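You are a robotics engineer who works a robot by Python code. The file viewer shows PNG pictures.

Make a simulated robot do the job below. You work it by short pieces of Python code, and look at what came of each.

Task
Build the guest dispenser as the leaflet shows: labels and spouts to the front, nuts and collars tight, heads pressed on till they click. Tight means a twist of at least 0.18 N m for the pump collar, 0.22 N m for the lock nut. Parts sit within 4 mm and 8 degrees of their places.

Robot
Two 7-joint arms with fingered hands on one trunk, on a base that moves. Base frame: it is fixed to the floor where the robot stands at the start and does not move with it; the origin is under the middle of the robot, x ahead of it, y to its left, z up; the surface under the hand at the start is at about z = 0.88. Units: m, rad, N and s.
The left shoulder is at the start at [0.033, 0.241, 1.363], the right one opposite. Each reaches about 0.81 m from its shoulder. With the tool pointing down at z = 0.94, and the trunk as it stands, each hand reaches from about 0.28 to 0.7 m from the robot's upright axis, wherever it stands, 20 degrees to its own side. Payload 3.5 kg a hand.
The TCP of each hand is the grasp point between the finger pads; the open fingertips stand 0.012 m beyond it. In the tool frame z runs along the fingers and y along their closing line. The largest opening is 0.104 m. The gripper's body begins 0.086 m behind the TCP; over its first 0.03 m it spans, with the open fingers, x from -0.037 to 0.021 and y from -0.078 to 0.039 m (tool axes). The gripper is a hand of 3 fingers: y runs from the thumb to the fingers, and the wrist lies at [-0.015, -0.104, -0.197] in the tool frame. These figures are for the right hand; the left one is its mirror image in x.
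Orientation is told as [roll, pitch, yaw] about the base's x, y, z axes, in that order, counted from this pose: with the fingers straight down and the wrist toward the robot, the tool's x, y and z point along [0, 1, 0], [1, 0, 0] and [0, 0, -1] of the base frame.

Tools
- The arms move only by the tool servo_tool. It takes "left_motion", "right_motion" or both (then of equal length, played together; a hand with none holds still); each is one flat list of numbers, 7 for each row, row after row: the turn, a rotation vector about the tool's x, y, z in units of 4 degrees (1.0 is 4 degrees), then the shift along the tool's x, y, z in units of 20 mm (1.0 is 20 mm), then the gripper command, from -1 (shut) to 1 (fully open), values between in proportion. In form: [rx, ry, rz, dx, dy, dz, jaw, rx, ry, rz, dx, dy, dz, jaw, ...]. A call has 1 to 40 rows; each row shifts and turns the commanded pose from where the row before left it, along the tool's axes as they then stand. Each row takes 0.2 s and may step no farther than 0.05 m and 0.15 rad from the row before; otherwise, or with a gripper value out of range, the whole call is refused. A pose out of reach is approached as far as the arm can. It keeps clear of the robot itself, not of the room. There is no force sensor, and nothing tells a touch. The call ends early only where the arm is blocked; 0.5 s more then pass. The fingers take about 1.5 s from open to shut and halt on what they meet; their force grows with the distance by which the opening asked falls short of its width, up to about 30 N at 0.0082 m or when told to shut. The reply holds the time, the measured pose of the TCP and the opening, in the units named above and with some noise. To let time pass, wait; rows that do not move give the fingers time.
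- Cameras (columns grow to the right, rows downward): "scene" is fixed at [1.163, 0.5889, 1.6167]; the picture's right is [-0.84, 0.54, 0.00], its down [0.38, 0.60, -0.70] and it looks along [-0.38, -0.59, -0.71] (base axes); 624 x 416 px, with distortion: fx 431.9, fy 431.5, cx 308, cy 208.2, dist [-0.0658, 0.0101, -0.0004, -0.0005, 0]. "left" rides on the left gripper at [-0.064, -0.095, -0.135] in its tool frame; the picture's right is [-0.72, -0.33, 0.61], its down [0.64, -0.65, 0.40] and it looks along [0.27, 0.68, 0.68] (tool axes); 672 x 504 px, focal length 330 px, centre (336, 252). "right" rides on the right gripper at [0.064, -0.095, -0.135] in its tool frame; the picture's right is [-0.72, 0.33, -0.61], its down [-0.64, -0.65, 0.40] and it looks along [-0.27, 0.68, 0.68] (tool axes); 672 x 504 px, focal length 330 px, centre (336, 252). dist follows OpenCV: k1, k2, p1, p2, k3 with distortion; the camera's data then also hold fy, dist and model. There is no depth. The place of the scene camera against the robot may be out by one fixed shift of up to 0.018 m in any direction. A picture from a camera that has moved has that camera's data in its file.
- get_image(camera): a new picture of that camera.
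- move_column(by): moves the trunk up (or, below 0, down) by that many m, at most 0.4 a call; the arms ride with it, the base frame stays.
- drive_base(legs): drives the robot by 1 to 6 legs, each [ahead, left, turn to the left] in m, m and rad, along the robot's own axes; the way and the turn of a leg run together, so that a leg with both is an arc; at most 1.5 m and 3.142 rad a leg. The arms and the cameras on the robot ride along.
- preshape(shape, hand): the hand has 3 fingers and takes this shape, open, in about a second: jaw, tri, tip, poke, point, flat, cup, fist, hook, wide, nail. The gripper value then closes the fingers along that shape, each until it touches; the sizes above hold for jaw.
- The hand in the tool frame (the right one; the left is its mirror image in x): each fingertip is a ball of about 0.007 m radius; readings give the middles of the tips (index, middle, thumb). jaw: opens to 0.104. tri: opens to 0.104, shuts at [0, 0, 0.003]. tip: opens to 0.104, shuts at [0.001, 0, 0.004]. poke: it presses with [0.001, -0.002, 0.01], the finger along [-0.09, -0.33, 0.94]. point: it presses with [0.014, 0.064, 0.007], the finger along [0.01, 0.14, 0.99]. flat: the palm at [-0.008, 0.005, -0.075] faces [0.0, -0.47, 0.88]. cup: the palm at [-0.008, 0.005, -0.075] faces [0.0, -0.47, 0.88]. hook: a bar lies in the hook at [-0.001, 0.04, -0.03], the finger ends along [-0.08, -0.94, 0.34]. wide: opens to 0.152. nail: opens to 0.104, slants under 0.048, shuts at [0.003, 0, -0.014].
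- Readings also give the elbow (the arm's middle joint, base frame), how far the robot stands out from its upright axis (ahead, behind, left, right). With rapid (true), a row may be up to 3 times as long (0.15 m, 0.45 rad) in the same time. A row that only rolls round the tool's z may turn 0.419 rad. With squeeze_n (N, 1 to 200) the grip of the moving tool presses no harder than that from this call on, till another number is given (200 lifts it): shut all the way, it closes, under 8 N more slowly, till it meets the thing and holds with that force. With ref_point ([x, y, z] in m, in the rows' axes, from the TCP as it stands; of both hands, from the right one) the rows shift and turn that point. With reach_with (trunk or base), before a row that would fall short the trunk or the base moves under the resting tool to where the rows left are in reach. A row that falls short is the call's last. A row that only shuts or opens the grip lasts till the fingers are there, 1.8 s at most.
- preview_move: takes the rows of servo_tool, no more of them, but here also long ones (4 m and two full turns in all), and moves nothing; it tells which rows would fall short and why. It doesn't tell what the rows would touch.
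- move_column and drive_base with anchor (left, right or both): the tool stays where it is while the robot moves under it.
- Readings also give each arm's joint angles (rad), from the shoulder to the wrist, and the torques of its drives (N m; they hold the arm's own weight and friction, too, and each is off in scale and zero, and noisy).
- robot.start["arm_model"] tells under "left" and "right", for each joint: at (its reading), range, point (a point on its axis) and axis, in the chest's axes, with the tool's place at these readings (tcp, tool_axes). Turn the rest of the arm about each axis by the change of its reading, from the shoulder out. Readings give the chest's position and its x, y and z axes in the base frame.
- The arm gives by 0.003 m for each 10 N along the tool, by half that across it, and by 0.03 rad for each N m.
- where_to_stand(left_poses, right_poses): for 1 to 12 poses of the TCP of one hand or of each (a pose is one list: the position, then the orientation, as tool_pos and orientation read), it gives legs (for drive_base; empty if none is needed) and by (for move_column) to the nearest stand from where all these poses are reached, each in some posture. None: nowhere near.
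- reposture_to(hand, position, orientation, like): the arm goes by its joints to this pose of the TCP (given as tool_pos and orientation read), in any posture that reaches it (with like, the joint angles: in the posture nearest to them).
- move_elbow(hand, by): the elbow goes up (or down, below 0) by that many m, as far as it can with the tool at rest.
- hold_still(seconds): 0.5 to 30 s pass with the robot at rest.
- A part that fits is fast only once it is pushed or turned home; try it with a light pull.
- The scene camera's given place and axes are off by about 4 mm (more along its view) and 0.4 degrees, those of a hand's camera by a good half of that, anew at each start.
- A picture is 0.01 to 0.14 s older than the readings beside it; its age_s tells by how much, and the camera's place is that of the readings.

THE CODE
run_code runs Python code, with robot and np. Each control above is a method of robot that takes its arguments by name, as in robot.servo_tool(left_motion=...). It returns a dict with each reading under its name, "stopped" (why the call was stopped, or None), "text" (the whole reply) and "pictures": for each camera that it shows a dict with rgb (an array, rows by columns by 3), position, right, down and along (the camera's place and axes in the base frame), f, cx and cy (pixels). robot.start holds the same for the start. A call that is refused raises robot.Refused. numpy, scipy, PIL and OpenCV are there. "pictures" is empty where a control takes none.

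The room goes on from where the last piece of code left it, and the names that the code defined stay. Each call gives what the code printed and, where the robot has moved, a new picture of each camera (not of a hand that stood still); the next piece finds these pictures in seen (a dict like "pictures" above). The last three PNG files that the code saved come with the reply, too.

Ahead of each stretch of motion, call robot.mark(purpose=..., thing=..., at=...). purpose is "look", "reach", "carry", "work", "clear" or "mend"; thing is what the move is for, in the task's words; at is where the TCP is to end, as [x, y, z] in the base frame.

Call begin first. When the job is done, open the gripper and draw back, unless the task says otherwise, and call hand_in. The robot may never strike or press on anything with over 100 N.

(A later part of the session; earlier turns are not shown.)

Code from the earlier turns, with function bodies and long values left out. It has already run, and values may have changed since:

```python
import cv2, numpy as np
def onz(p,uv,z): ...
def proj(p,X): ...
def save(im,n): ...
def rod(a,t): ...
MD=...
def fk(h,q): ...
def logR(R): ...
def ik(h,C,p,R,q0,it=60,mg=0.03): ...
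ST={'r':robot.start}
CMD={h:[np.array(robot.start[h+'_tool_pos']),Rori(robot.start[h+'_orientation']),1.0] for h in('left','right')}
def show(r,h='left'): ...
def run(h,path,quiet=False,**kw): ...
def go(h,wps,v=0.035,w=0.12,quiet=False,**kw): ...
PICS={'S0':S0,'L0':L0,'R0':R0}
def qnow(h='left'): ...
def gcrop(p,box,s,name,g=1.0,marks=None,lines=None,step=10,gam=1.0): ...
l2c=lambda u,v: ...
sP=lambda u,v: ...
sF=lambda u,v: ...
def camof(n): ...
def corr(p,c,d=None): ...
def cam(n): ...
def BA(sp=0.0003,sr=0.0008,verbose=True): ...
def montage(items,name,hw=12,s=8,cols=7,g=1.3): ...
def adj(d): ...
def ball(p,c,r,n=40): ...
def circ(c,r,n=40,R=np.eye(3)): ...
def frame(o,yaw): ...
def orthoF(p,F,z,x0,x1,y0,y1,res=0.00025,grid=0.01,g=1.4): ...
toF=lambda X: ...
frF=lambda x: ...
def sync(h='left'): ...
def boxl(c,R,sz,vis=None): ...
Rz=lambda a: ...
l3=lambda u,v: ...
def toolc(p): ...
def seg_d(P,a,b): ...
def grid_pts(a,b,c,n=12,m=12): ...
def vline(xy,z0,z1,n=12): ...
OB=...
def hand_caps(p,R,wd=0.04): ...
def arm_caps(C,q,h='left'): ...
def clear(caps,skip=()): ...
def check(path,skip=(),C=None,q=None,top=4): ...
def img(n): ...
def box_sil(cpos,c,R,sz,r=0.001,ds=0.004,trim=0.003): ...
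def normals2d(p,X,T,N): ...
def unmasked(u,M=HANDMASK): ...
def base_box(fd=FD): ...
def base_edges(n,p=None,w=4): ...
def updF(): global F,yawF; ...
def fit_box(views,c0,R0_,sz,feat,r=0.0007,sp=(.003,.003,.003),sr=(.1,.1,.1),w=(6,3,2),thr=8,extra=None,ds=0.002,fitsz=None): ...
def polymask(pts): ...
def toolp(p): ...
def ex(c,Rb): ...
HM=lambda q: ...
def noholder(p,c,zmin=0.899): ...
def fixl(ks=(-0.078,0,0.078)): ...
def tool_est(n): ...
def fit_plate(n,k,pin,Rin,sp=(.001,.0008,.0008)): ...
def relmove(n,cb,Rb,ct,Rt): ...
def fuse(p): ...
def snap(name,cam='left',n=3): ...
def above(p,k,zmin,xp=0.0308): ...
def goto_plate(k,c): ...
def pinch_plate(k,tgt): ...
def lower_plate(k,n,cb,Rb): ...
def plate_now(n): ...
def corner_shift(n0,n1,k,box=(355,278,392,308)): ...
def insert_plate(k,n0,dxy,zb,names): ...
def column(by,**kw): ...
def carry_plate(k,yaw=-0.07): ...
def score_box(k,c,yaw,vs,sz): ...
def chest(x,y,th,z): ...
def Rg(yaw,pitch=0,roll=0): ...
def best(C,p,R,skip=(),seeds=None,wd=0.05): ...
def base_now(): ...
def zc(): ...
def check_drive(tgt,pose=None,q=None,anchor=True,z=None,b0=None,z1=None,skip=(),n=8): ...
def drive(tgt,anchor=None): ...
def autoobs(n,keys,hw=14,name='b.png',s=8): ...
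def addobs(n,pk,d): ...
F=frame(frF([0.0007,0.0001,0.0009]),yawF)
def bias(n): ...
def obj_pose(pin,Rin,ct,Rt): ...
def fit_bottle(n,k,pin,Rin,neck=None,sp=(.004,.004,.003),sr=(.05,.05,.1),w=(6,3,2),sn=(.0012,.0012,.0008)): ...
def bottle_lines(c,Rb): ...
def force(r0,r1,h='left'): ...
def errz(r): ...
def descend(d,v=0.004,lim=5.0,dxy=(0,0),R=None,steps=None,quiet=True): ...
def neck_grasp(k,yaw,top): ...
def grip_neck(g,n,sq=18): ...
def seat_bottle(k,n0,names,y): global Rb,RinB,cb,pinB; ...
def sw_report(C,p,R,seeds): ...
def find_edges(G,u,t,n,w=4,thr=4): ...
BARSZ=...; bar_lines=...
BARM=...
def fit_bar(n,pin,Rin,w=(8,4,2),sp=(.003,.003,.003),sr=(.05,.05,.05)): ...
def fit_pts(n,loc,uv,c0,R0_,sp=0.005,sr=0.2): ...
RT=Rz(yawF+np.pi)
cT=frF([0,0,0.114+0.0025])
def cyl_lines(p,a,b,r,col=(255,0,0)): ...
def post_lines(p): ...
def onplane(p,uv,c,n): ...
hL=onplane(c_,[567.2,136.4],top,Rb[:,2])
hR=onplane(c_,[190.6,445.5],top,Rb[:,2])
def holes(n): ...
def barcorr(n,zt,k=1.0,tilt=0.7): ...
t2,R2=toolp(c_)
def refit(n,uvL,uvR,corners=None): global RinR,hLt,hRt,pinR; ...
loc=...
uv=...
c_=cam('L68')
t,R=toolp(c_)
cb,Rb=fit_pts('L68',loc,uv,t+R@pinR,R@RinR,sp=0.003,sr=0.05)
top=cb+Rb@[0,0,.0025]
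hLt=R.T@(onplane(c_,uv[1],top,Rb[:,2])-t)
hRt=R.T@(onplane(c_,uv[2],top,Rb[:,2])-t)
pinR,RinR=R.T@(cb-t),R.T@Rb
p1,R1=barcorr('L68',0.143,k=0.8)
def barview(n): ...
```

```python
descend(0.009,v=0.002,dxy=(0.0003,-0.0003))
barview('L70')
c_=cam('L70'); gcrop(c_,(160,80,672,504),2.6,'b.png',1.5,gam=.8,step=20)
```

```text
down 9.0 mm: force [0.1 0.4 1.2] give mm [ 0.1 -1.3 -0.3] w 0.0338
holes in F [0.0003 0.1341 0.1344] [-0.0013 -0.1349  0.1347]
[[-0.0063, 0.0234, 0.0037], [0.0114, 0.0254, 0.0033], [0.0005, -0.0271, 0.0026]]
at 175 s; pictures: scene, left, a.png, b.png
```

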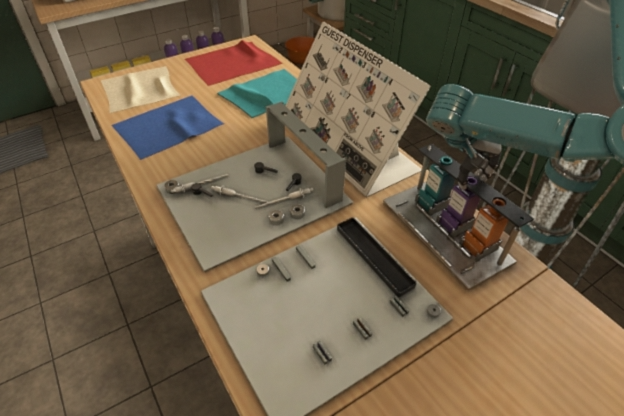

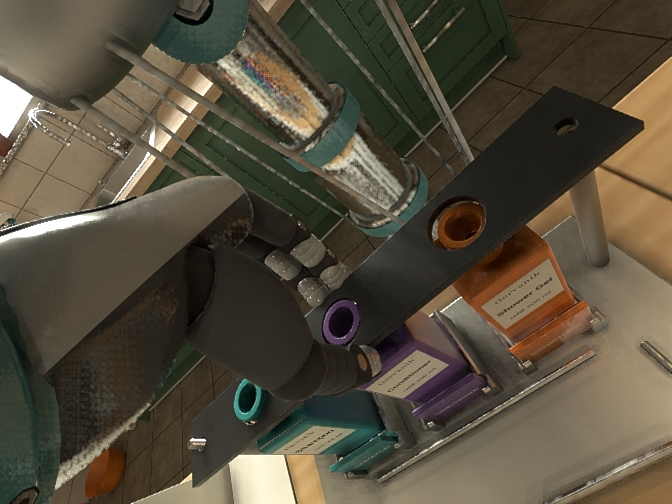

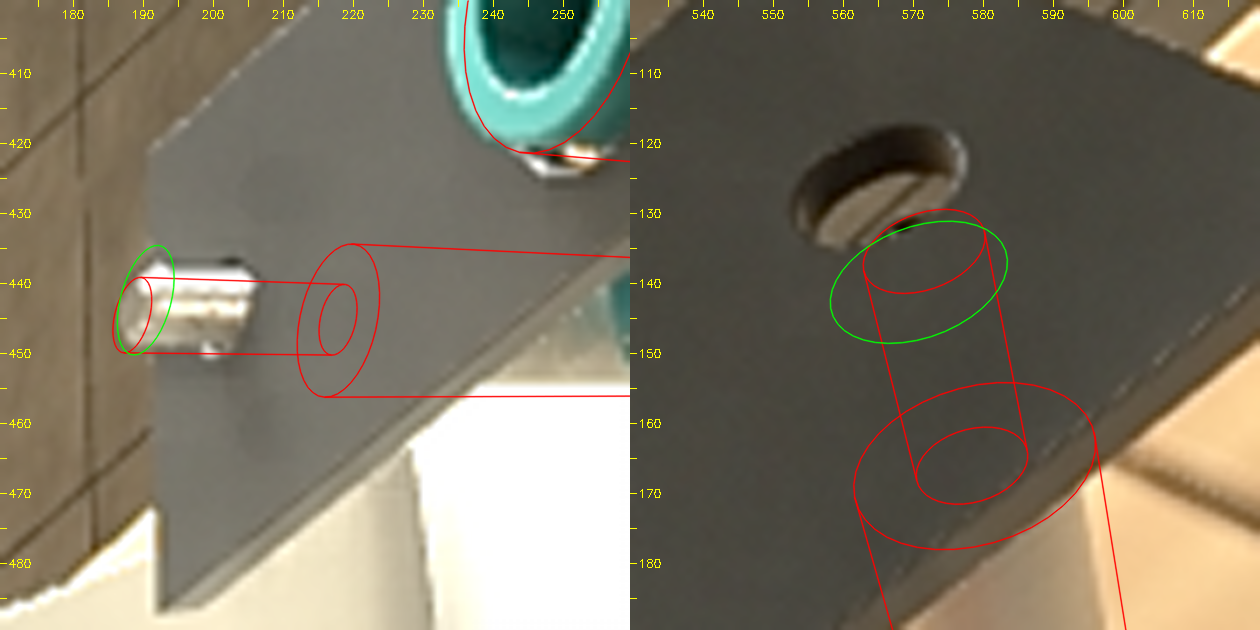

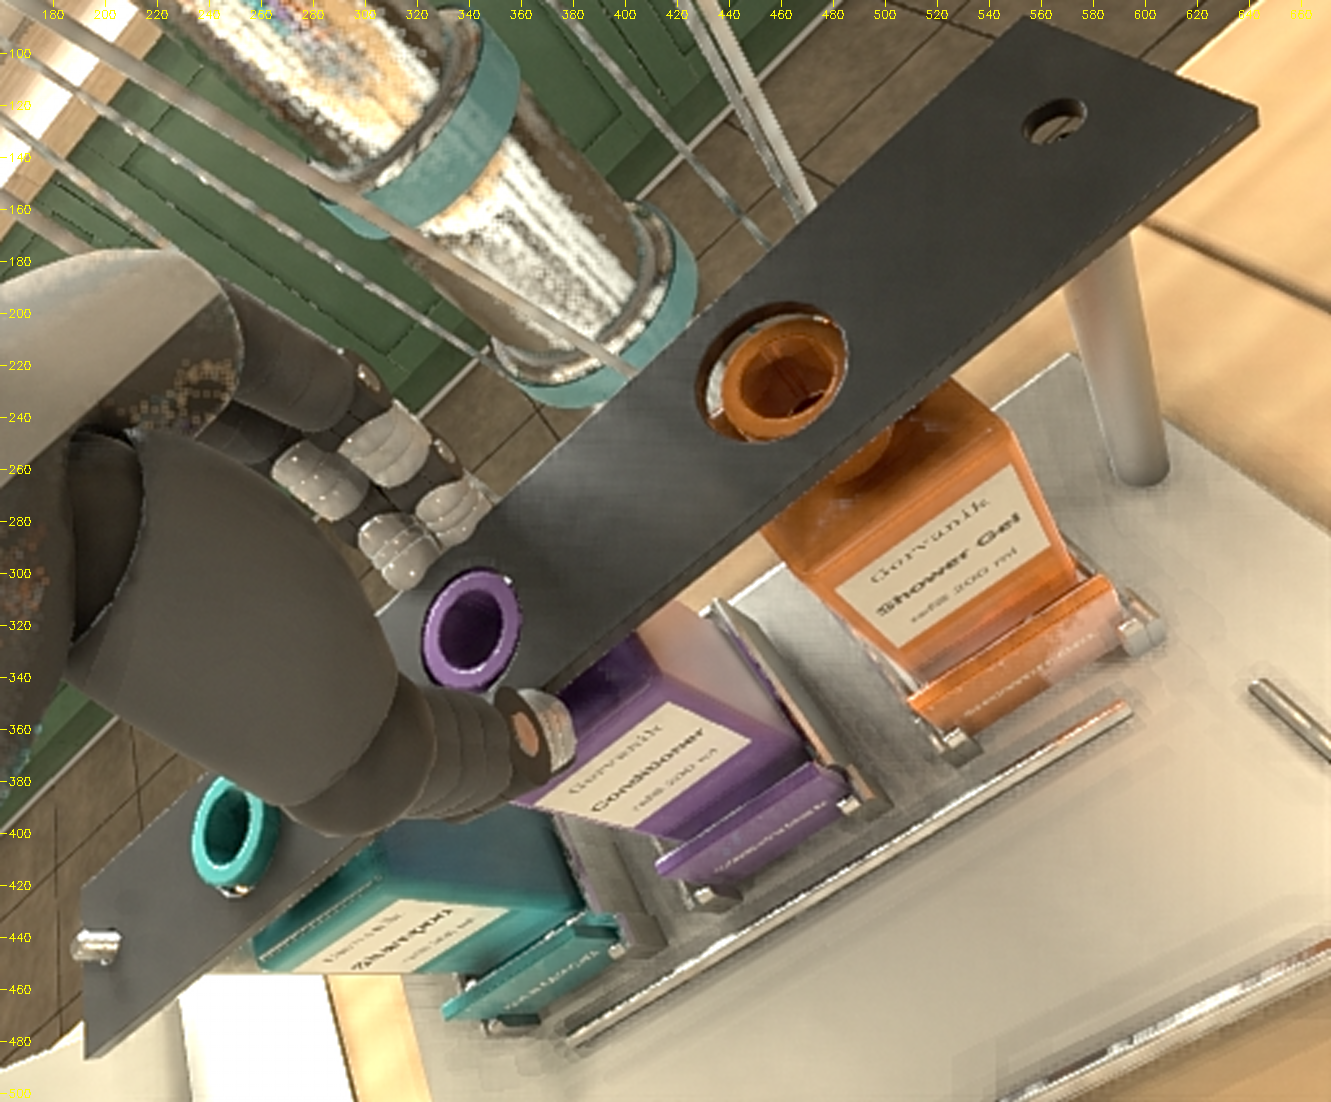

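```python
c_=cam('L70'); t,R=toolp(c_)
loc=[[0,-.078,.0025],[0,-.135,.0025],[0,.135,.0025],[.0205,-.147,.0025],[-.0205,-.147,.0025],[-.0205,-.147,-.0025],[.0205,.147,.0025],[-.0205,.147,.0025]]
uv=np.array([[456.5,222.7],[565,126.7],[202,444],[554,86.7],[643.3,120.3],[643.3,128],[191,420.7],[192.3,486.7]])
cb2,Rb2=fit_pts('L70',loc,uv,t+R@pinR,R@RinR,sp=0.002,sr=0.1)
print(toF(cb2),Rb2[:,2]@F[1],toF(cb2+Rb2@[0,-.135,-.0025]),toF(cb2+Rb2@[0,.135,-.0025]))
for z in(.140,.141,.142): print(toF(onz(c_,uv[1],F[0][2]+z)))
gcrop(c_,(535,100,595,160),16,'a.png',1.5,lines=post_lines(c_)+[circ(cb2+Rb2@[0,-.135,k],.0042,R=Rb2) for k in(-.0025,.0025)],gam=.7,step=5)
gcrop(c_,(415,185,505,265),12,'b.png',1.5,lines=post_lines(c_)+[circ(cb2+Rb2@[0,-.078,k],.0138,R=Rb2) for k in(-.0025,.0025)],gam=.7,step=5)
snap('S55','scene'); s_=cam('S55'); gcrop(s_,(400,120,550,290),7,'c.png',1.3,lines=post_lines(s_),gam=.85)
```

```text
pts res [-0.8 -0.8  1.2 -1.3 -0.3 -0.4 -0.3  0.  -0.7  0.2  0.3  1.3  1.   1.  -0.4  0. ]
[-0.0008 -0.0002  0.1319] [-0.017  -0.0597  0.9981] [-0.0008  0.1348  0.1374] [-0.0007 -0.1348  0.1213]
[-0.0026  0.135   0.14  ]
[-0.0018  0.1345  0.141 ]
[-0.0011  0.134   0.142 ]
at 175 s; pictures: a.png, b.png, c.png
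```

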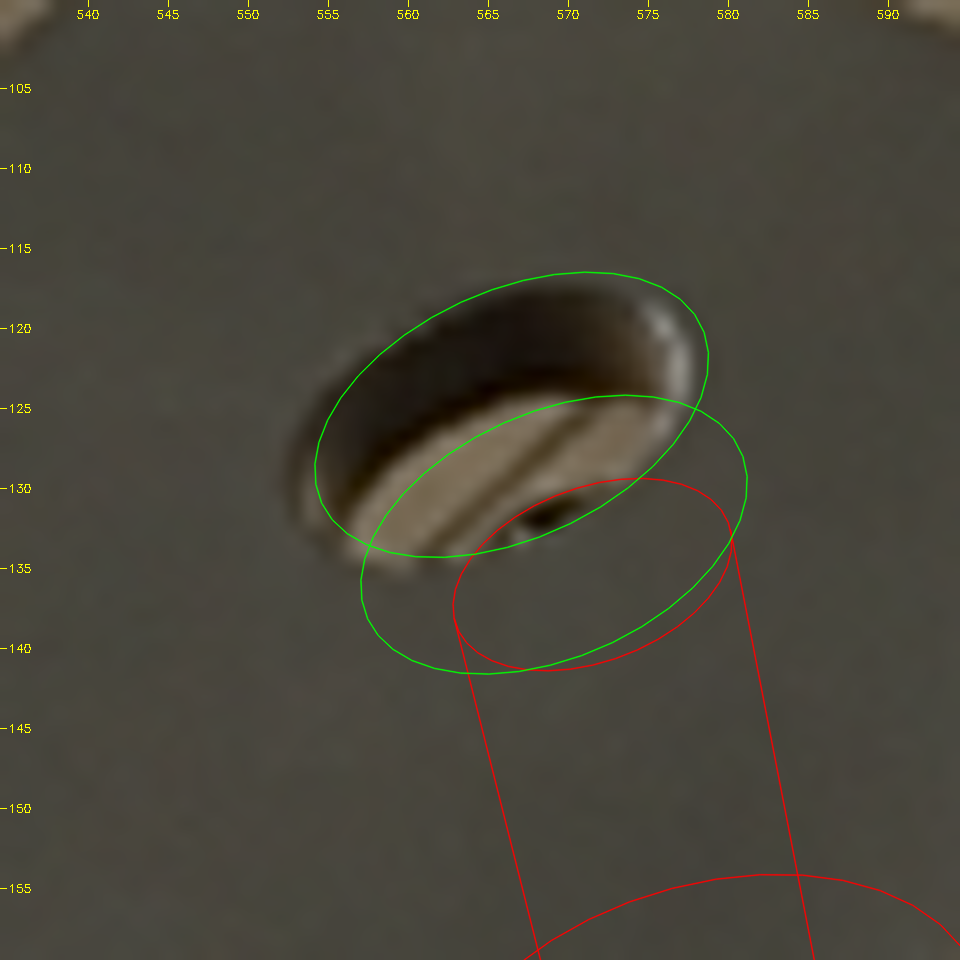

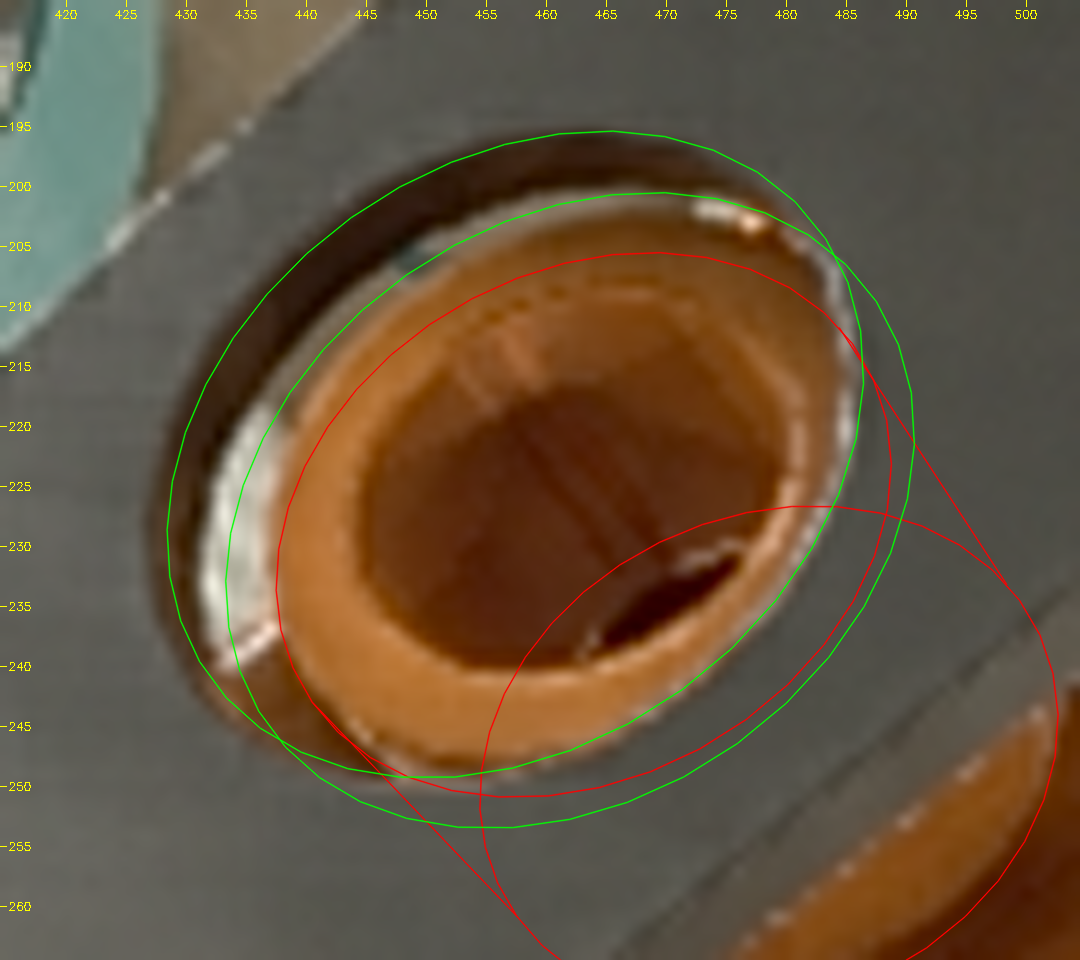

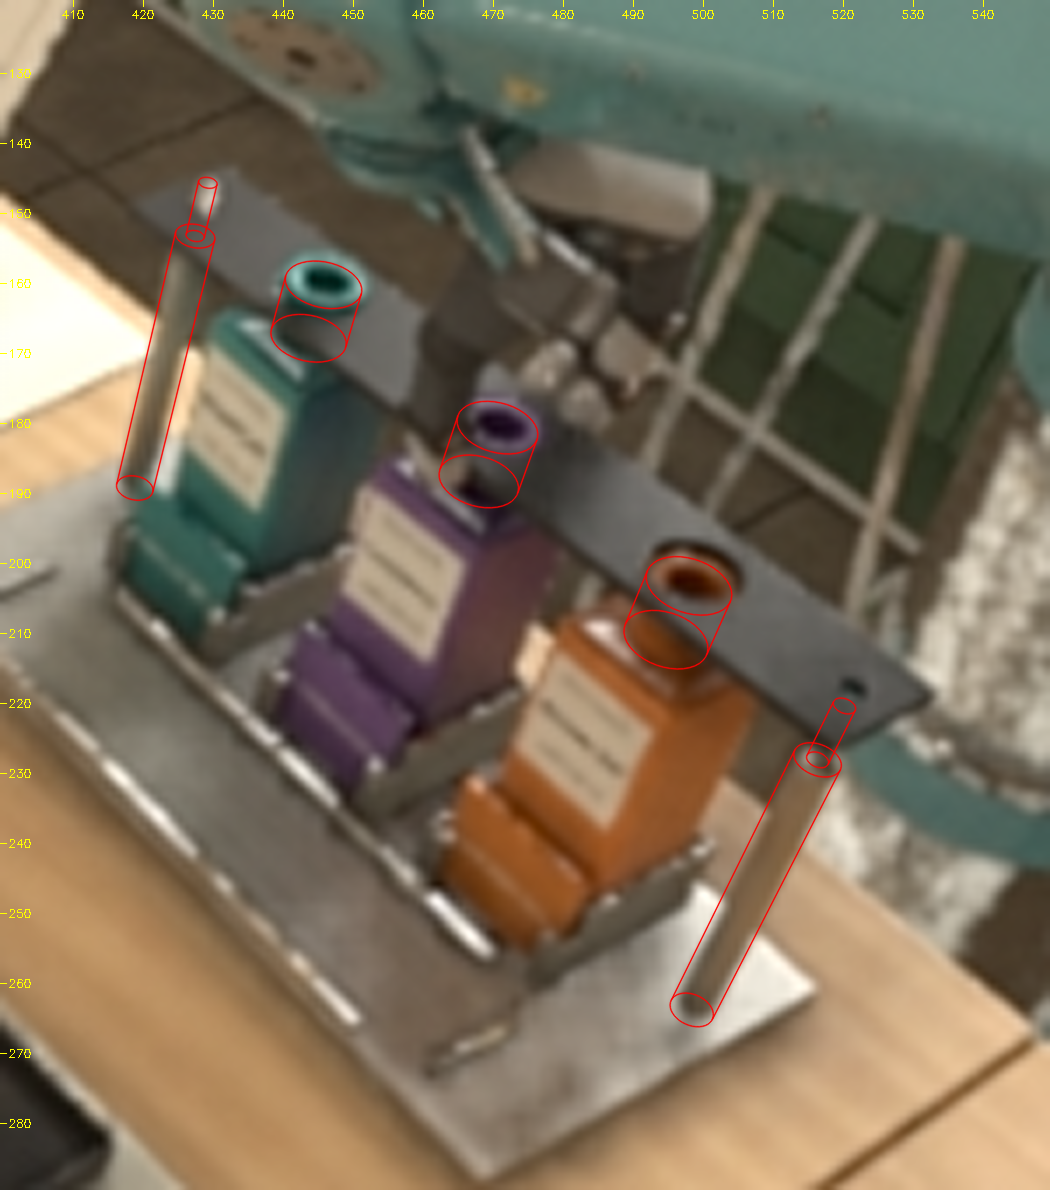

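```python
p0,R0_,_=CMD['left']
D1=F[1]@Rz(np.radians(-0.45))@F[1].T; D2=F[1]@rod([1,0,0],np.radians(-0.8))@F[1].T
d=F[1]@np.array([0.0010,0.0008,0])
run('left',[(p0+d*0.6,F[1]@Rz(np.radians(-0.27))@F[1].T@R0_,-1.0),(p0+d,D1@R0_,-1.0),(p0+d,D2@D1@R0_,-1.0)])
barview('L71'); c_=cam('L71'); gcrop(c_,(160,80,672,504),2.6,'b.png',1.5,gam=.8,step=20)
```

```text
t 175.6 stop: None | left [0.5075 0.2199 1.0228] [ 0.016 -0.013  3.062] w 0.0338 | err mm [-0.2  1.4 -1.7] mrad [10. -3. -4.]
   q [-0.812, 0.309, 0.546, 2.047, 1.206, -1.672, -2.0] tau [-3.73, 3.22, 3.21, 3.73, 0.58, -0.2, 0.06] el [0.5099, 0.4503, 1.288] chest [0.1679, 0.2754, 1.4995]
holes in F [0.0023 0.1351 0.1311] [-0.0013 -0.1338  0.1342]
[[-0.0063, 0.0234, 0.0037], [0.0114, 0.0254, 0.0033], [0.0005, -0.0271, 0.0026]]
at 176 s; pictures: scene, a.png, b.png
```

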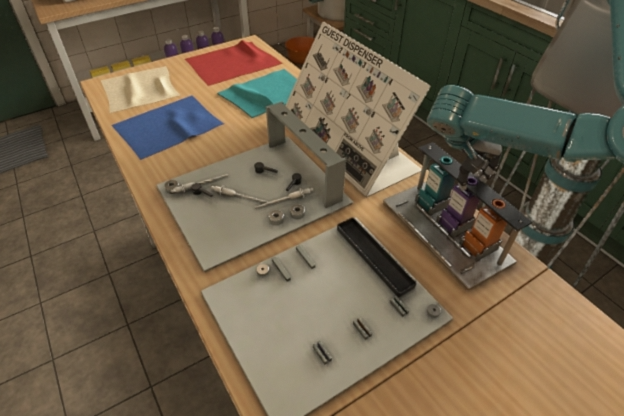

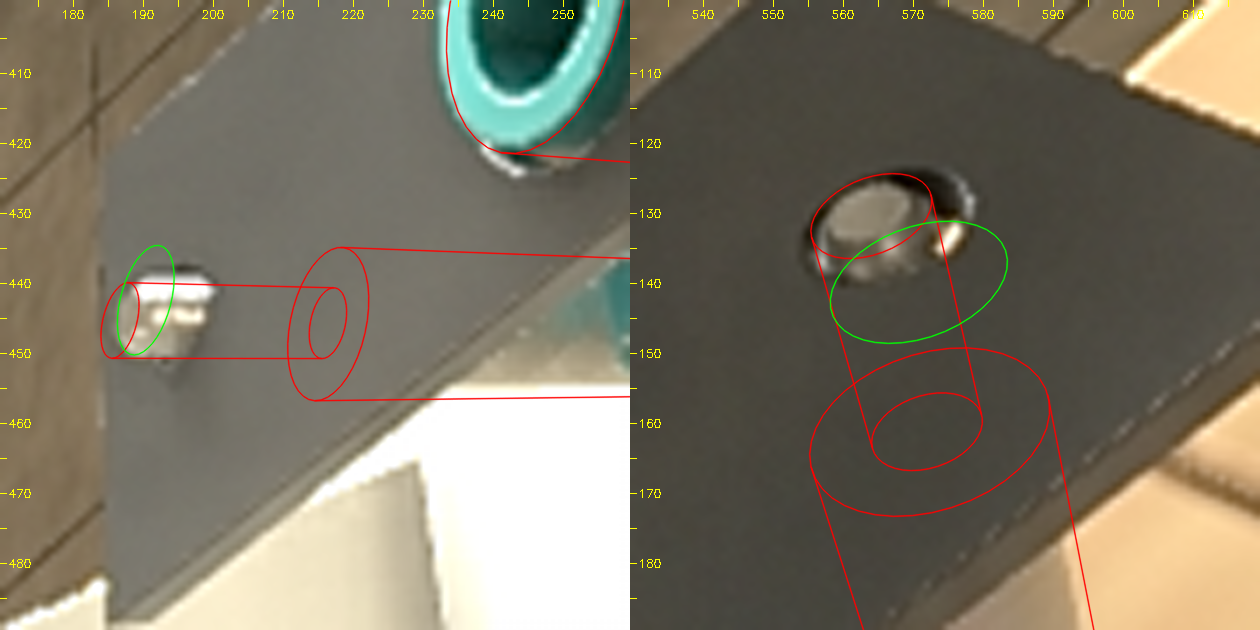

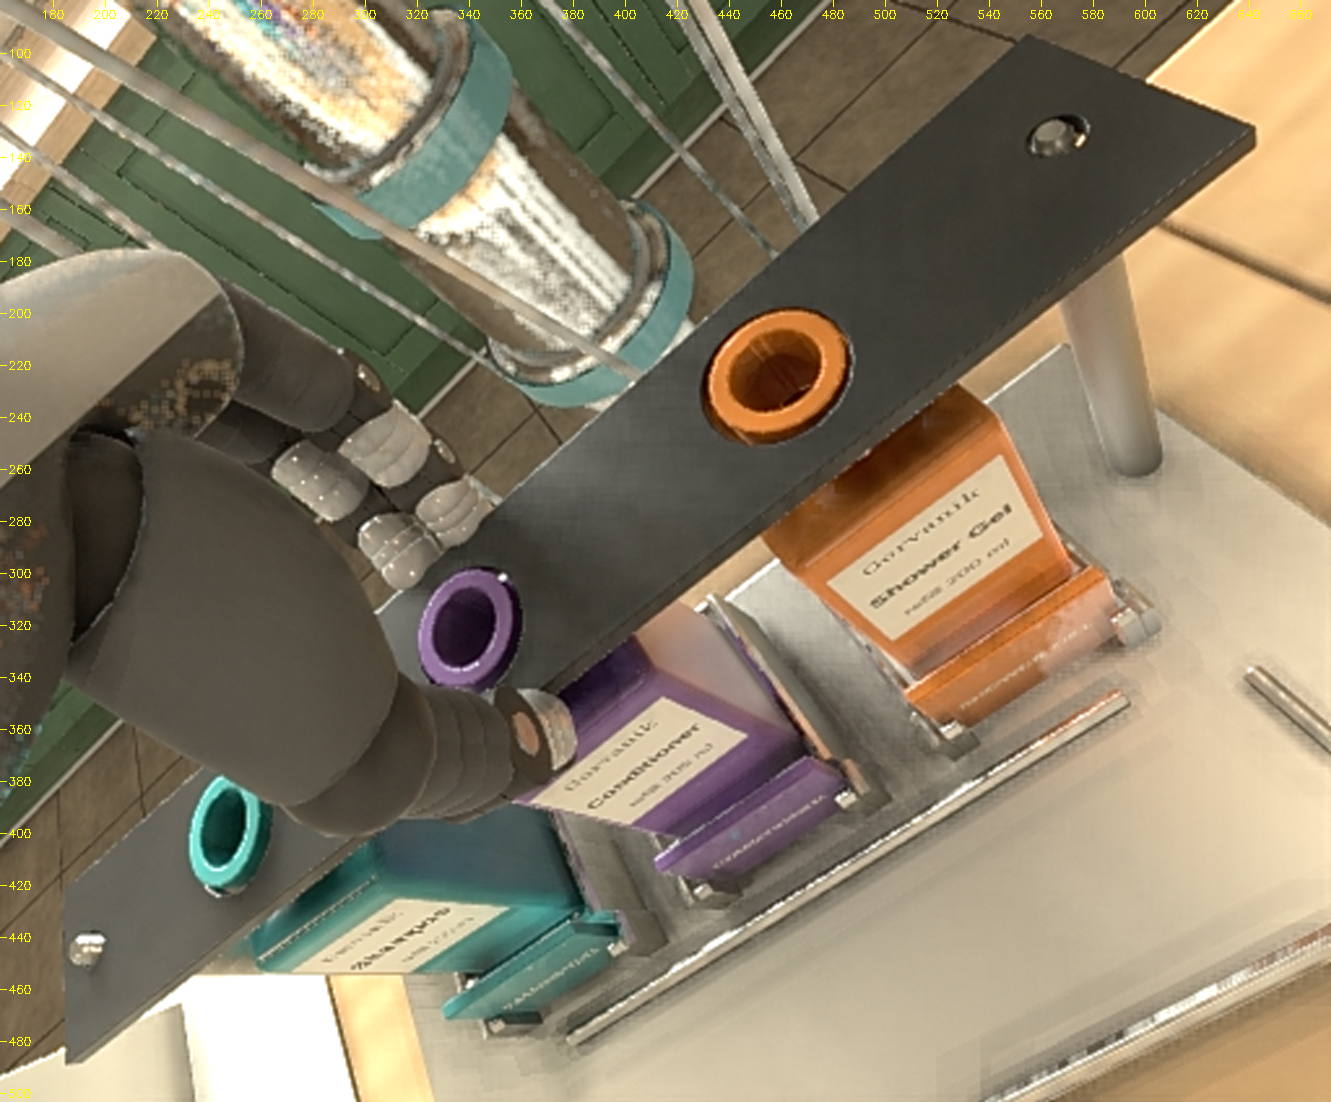

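```python
descend(0.014,v=0.004,steps=[0.0115,0.0025],lim=2.5)
snap('L72'); c_=cam('L72'); gcrop(c_,(160,80,672,504),2.6,'b.png',1.5,gam=.8,step=20); show(ST['r'])
snap('S56','scene'); s_=cam('S56'); gcrop(s_,(400,120,550,290),7,'c.png',1.3,lines=bar_lines(cT,RT),gam=.85)
```

```text
down 11.5 mm: force [0.7 0.  1.1] give mm [1.1 1.1 1.5] w 0.0338
t 176.4 stop: None | left [0.5086 0.221  1.0128] [ 0.017 -0.013  3.064] w 0.0338 | err mm [ 0.9  2.5 -0.2] mrad [ 9. -3. -2.]
   q [-0.803, 0.307, 0.531, 2.009, 1.194, -1.649, -2.026] tau [-3.16, 3.2, 2.75, 3.46, 0.6, -0.24, 0.06] el [0.5091, 0.4464, 1.2861] chest [0.1678, 0.2755, 1.4995]
at 176 s; pictures: scene, left, b.png, c.png
```

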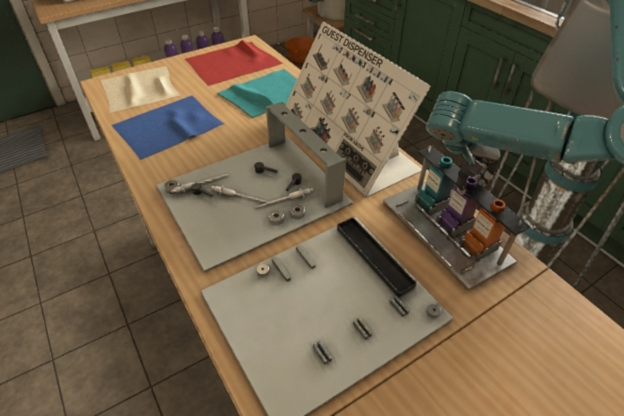

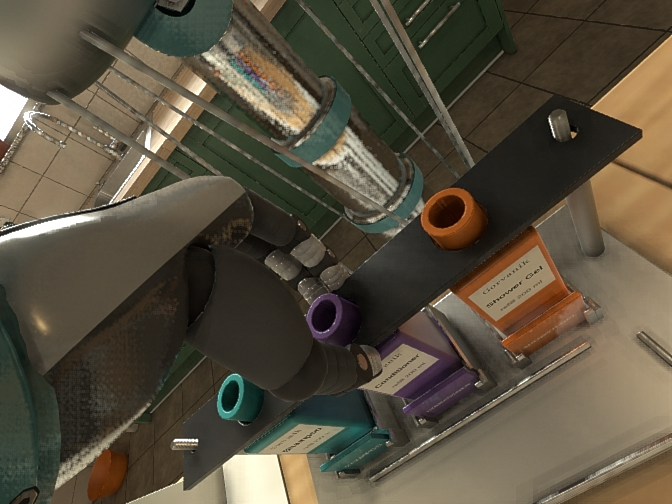

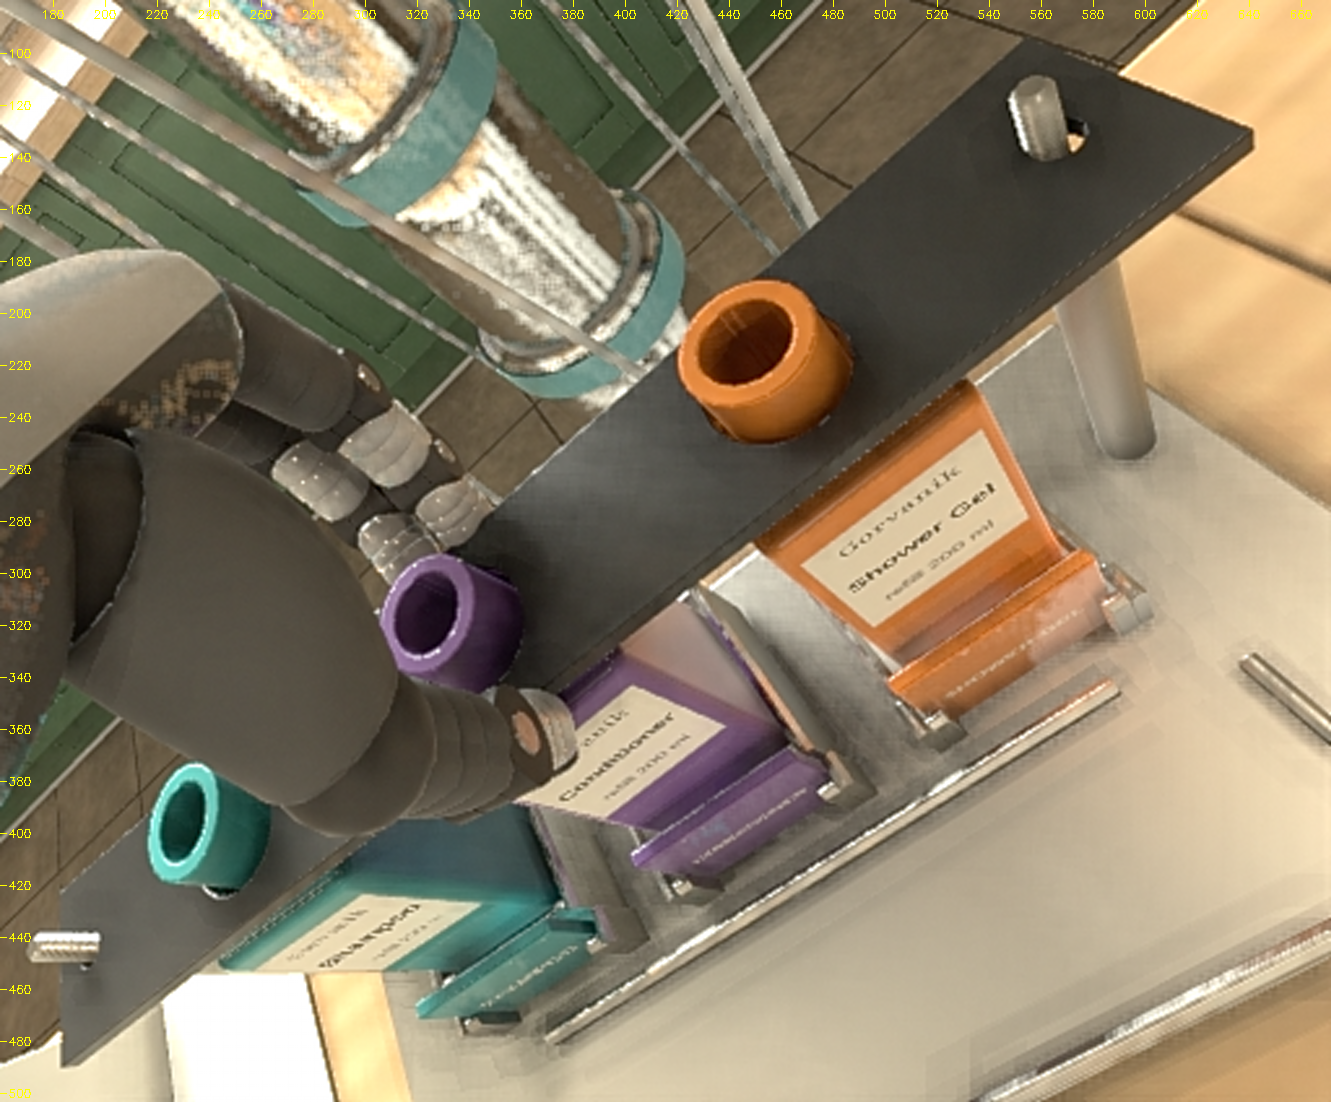

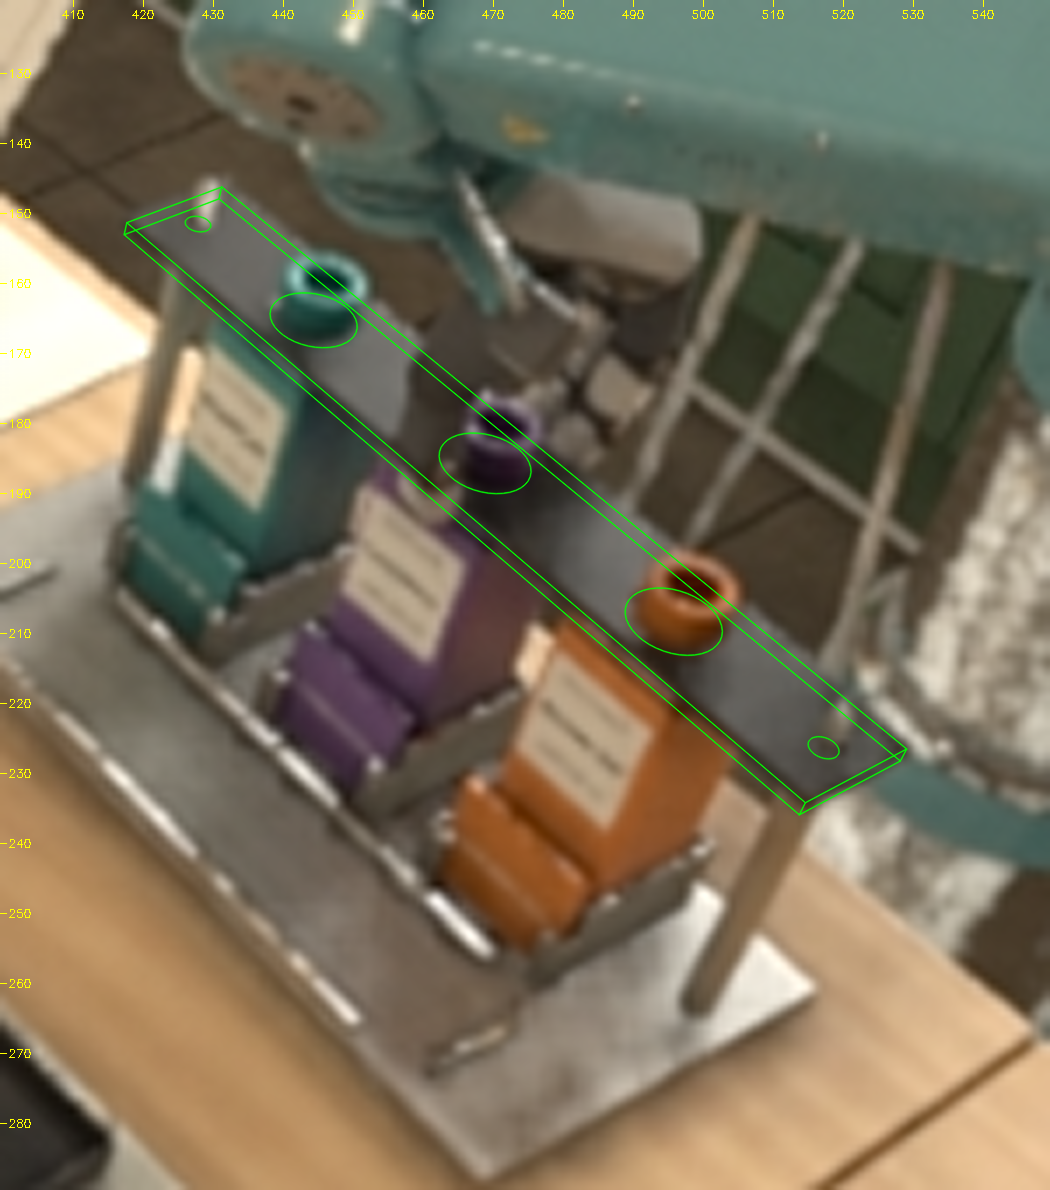

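```python
descend(0.003,v=0.003,dxy=(-0.0006,-0.0009))
snap('L73'); c_=cam('L73'); gcrop(c_,(160,80,672,504),2.6,'b.png',1.5,gam=.8,step=20,lines=bar_lines(cT,RT)); show(ST['r'])
```

```text
down 3.0 mm: force [-0.5  0.1  2.4] give mm [-0.4  0.1  0.6] w 0.0338
t 177.1 stop: None | left [0.5076 0.2202 1.0104] [ 0.017 -0.013  3.062] w 0.0338 | err mm [0.5 2.6 0.4] mrad [ 9. -3. -4.]
   q [-0.798, 0.309, 0.524, 2.002, 1.19, -1.646, -2.028] tau [-3.75, 3.28, 2.87, 2.91, 0.44, 0.0, 0.04] el [0.5093, 0.4497, 1.2851] chest [0.1676, 0.2756, 1.4996]
at 177 s; pictures: scene, b.png
```

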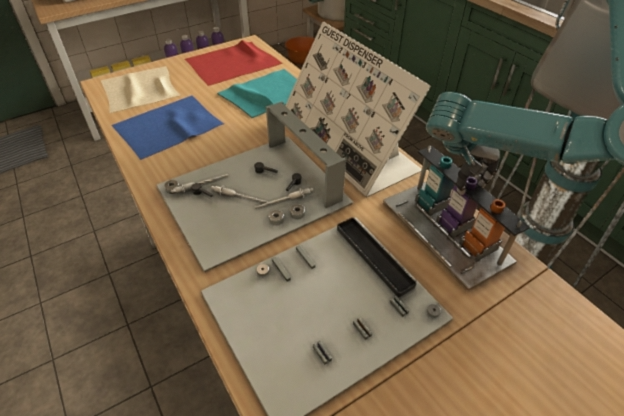

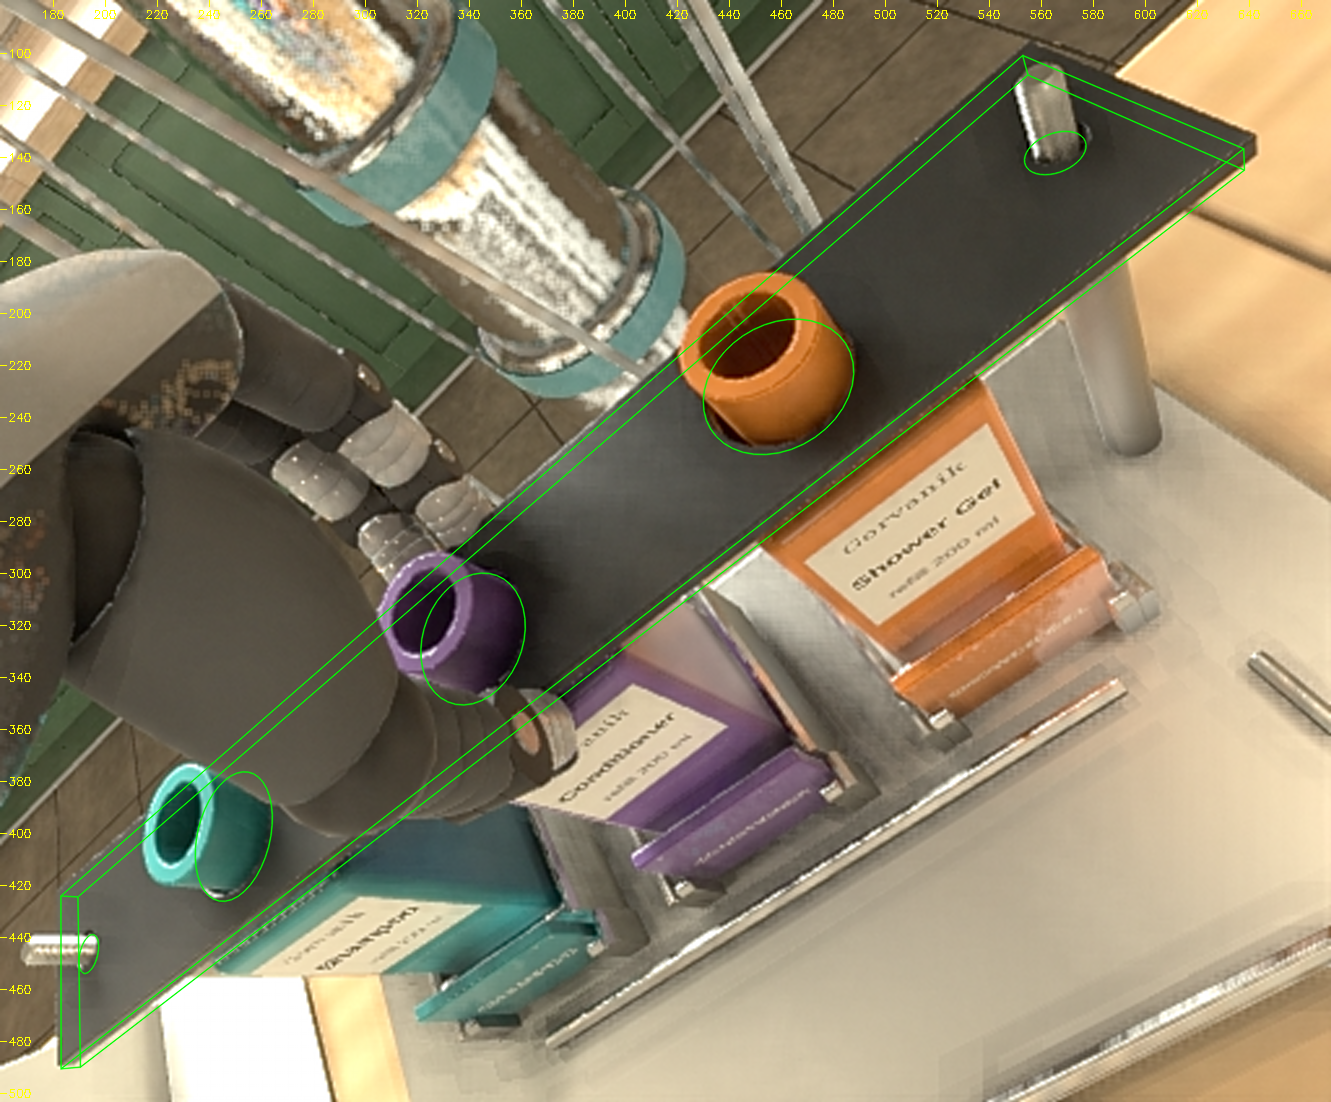

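```python
RG=MD['left']['rg'].copy(); RG[3]=[0.25,2.42]
def qcost(q,C=None,skip=()):
    m=np.minimum(q-RG[:,0],RG[:,1]-q); c=(np.clip(0.5-m,0,None)**2).sum()
    return c,m.min()
def nullopt(C,p,R,q,n=3,st=0.08):
    for k in range(n):
        t,Rt,P,A=fk('left',q);J=np.r_[np.cross(A,t-P).T,A.T];nv=np.linalg.svd(J)[2][-1]
        c0=qcost(q)[0]; cs=[qcost(q+s*st*nv)[0] for s in(-1,1)]
        if min(cs)>=c0-1e-5: break
        q2,ok=ik('left',C,p,R,q+(-1,1)[int(np.argmin(cs))]*st*nv,8)
        if not ok: break
        q=q2
    return q
def sweep(C,X,y0,q0,skip=(),step=8,lim=330):
    q0,ok=ik('left',C,X,Rg(np.radians(y0)),q0)
    if not ok: return None
    q0=nullopt(C,X,Rg(np.radians(y0)),q0,15); out=[]
    for sg in(1,-1):
        q=q0.copy(); y=y0; why=''
        while abs(y-y0)<lim:
            R=Rg(np.radians(y+sg*step)); q2,ok=ik('left',C,X,R,q,20)
            if not ok: why='ik'; break
            q2=nullopt(C,X,R,q2); m=np.minimum(q2-RG[:,0],RG[:,1]-q2)
            if m.min()<0.06: why='q%d'%(m.argmin()+1); break
            cl=clear(hand_caps(X,R)+arm_caps(C,q2),skip)[0]
            if cl[0]<0.012: why=cl[1]+'-'+cl[2]; break
            q=q2;y+=sg*step
        out.append((y,why))
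    return out
SK=('postR','postL','bT','bP','bO')
for nm,yF in(('R',-.135),('L',.135)):
    X=frF([0,yF,.131])
    for b in([0.1671,0.276,-1.554],[0.163,0.14,-1.38],[0.165,0.40,-1.554],[0.165,0.52,-1.554],[0.12,0.35,-1.0]):
        print(nm,b,[(z,sweep(chest(*b,z),X,-150,qnow(),SK)) for z in(1.5,1.55,1.6)])
```

```text
R [0.1671, 0.276, -1.554] [(1.5, [(-118, 'mid-leaflet'), (-214, 'palm-leaflet')]), (1.55, [(-118, 'mid-leaflet'), (-214, 'palm-leaflet')]), (1.6, [(-118, 'mid-leaflet'), (-214, 'palm-leaflet')])]
R [0.163, 0.14, -1.38] [(1.5, [(-118, 'mid-leaflet'), (-214, 'palm-leaflet')]), (1.55, [(-118, 'mid-leaflet'), (-214, 'palm-leaflet')]), (1.6, [(-118, 'mid-leaflet'), (-214, 'palm-leaflet')])]
R [0.165, 0.4, -1.554] [(1.5, [(-118, 'mid-leaflet'), (-214, 'palm-leaflet')]), (1.55, [(-118, 'mid-leaflet'), (-214, 'palm-leaflet')]), (1.6, [(-118, 'mid-leaflet'), (-214, 'palm-leaflet')])]
R [0.165, 0.52, -1.554] [(1.5, [(-118, 'mid-leaflet'), (-198, 'ik')]), (1.55, [(-118, 'mid-leaflet'), (-174, 'ik')]), (1.6, [(-118, 'mid-leaflet'), (-150, 'ik')])]
R [0.12, 0.35, -1.0] [(1.5, [(-118, 'mid-leaflet'), (-206, 'ik')]), (1.55, [(-118, 'mid-leaflet'), (-174, 'ik')]), (1.6, None)]
L [0.1671, 0.276, -1.554] [(1.5, [(-126, 'q2'), (-206, 'q1')]), (1.55, [(-118, 'q2'), (-382, 'q7')]), (1.6, [(-78, 'q1'), (-382, 'q7')])]
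L [0.163, 0.14, -1.38] [(1.5, [(-102, 'q2'), (-174, 'q1')]), (1.55, [(-86, 'q2'), (-198, 'q1')]), (1.6, [(-70, 'q2'), (-382, 'q7')])]
L [0.165, 0.4, -1.554] [(1.5, [(-86, 'q1'), (-366, 'q7')]), (1.55, [(66, 'q6'), (-374, 'q7')]), (1.6, [(114, 'q2'), (-374, 'q7')])]
L [0.165, 0.52, -1.554] [(1.5, [(42, 'q6'), (-358, 'q7')]), (1.55, [(58, 'q6'), (-358, 'q7')]), (1.6, [(186, ''), (-350, 'q7')])]
L [0.12, 0.35, -1.0] [(1.5, [(74, 'q6'), (-318, 'q7')]), (1.55, [(90, 'q6'), (-318, 'q7')]), (1.6, [(186, ''), (-310, 'q7')])]
at 177 s; pictures: none, as the robot has not moved
```

```python
P,ro=OB['leaflet']; print(P.shape,ro); 
top=P[P[:,2]>P[:,2].max()-0.002]; bot=P[P[:,2]<P[:,2].min()+0.002]
a=top[top[:,1].argmax()]; b=bot[bot[:,1].argmax()]; print(a,b)
cands=[]
for n in PICS:
    c_=cam(n); Y=(a-c_['position'])@c_['along']
    if Y>0.03:
        uv=proj(c_,a); H,Wd=PICS[n]['rgb'].shape[:2]
        if 10<uv[0]<Wd-10 and 10<uv[1]<H-10 and n[0]!='S': cands.append((n,np.round(uv),round(float(Y),2),np.round(c_['position'],2)))
for c in cands: print(c)
montage([('top',n,uv,a) for n,uv,_,_ in cands[:27]]+[('top','S56',np.round(proj(cam('S56'),a)),a)],'a.png',hw=30,s=3,cols=7)
```

```text
(720, 3) 0.003
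[0.476 0.024 1.143] [0.627 0.021 0.885]
('R0', array([122.,  79.]), 0.15, array([ 0.36, -0.05,  1.27]))
('L1', array([648., 114.]), 0.13, array([0.48, 0.15, 1.29]))
('L48', array([ 67., 430.]), 0.16, array([0.61, 0.2 , 1.2 ]))
('L49', array([ 24., 440.]), 0.15, array([0.61, 0.19, 1.18]))
('L51', array([ 97., 362.]), 0.21, array([0.64, 0.23, 1.21]))
at 177 s; pictures: a.png
```

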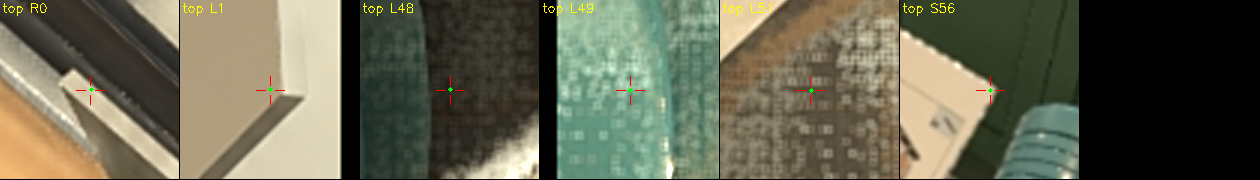

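```python
A=gcrop(cam('R0'),(95,55,155,115),7,None,1.2); B=gcrop(cam('L1'),(612,85,672,145),7,None,1.0); S=gcrop(cam('S56'),(400,55,460,115),7,None,1.1)
save(np.hstack([A,B,S]),'a.png')
gcrop(cam('L1'),(0,0,672,504),2,'b.png',1.0,step=50,lines=[np.array([a,b])])
```

```text
at 177 s; pictures: a.png, b.png
```

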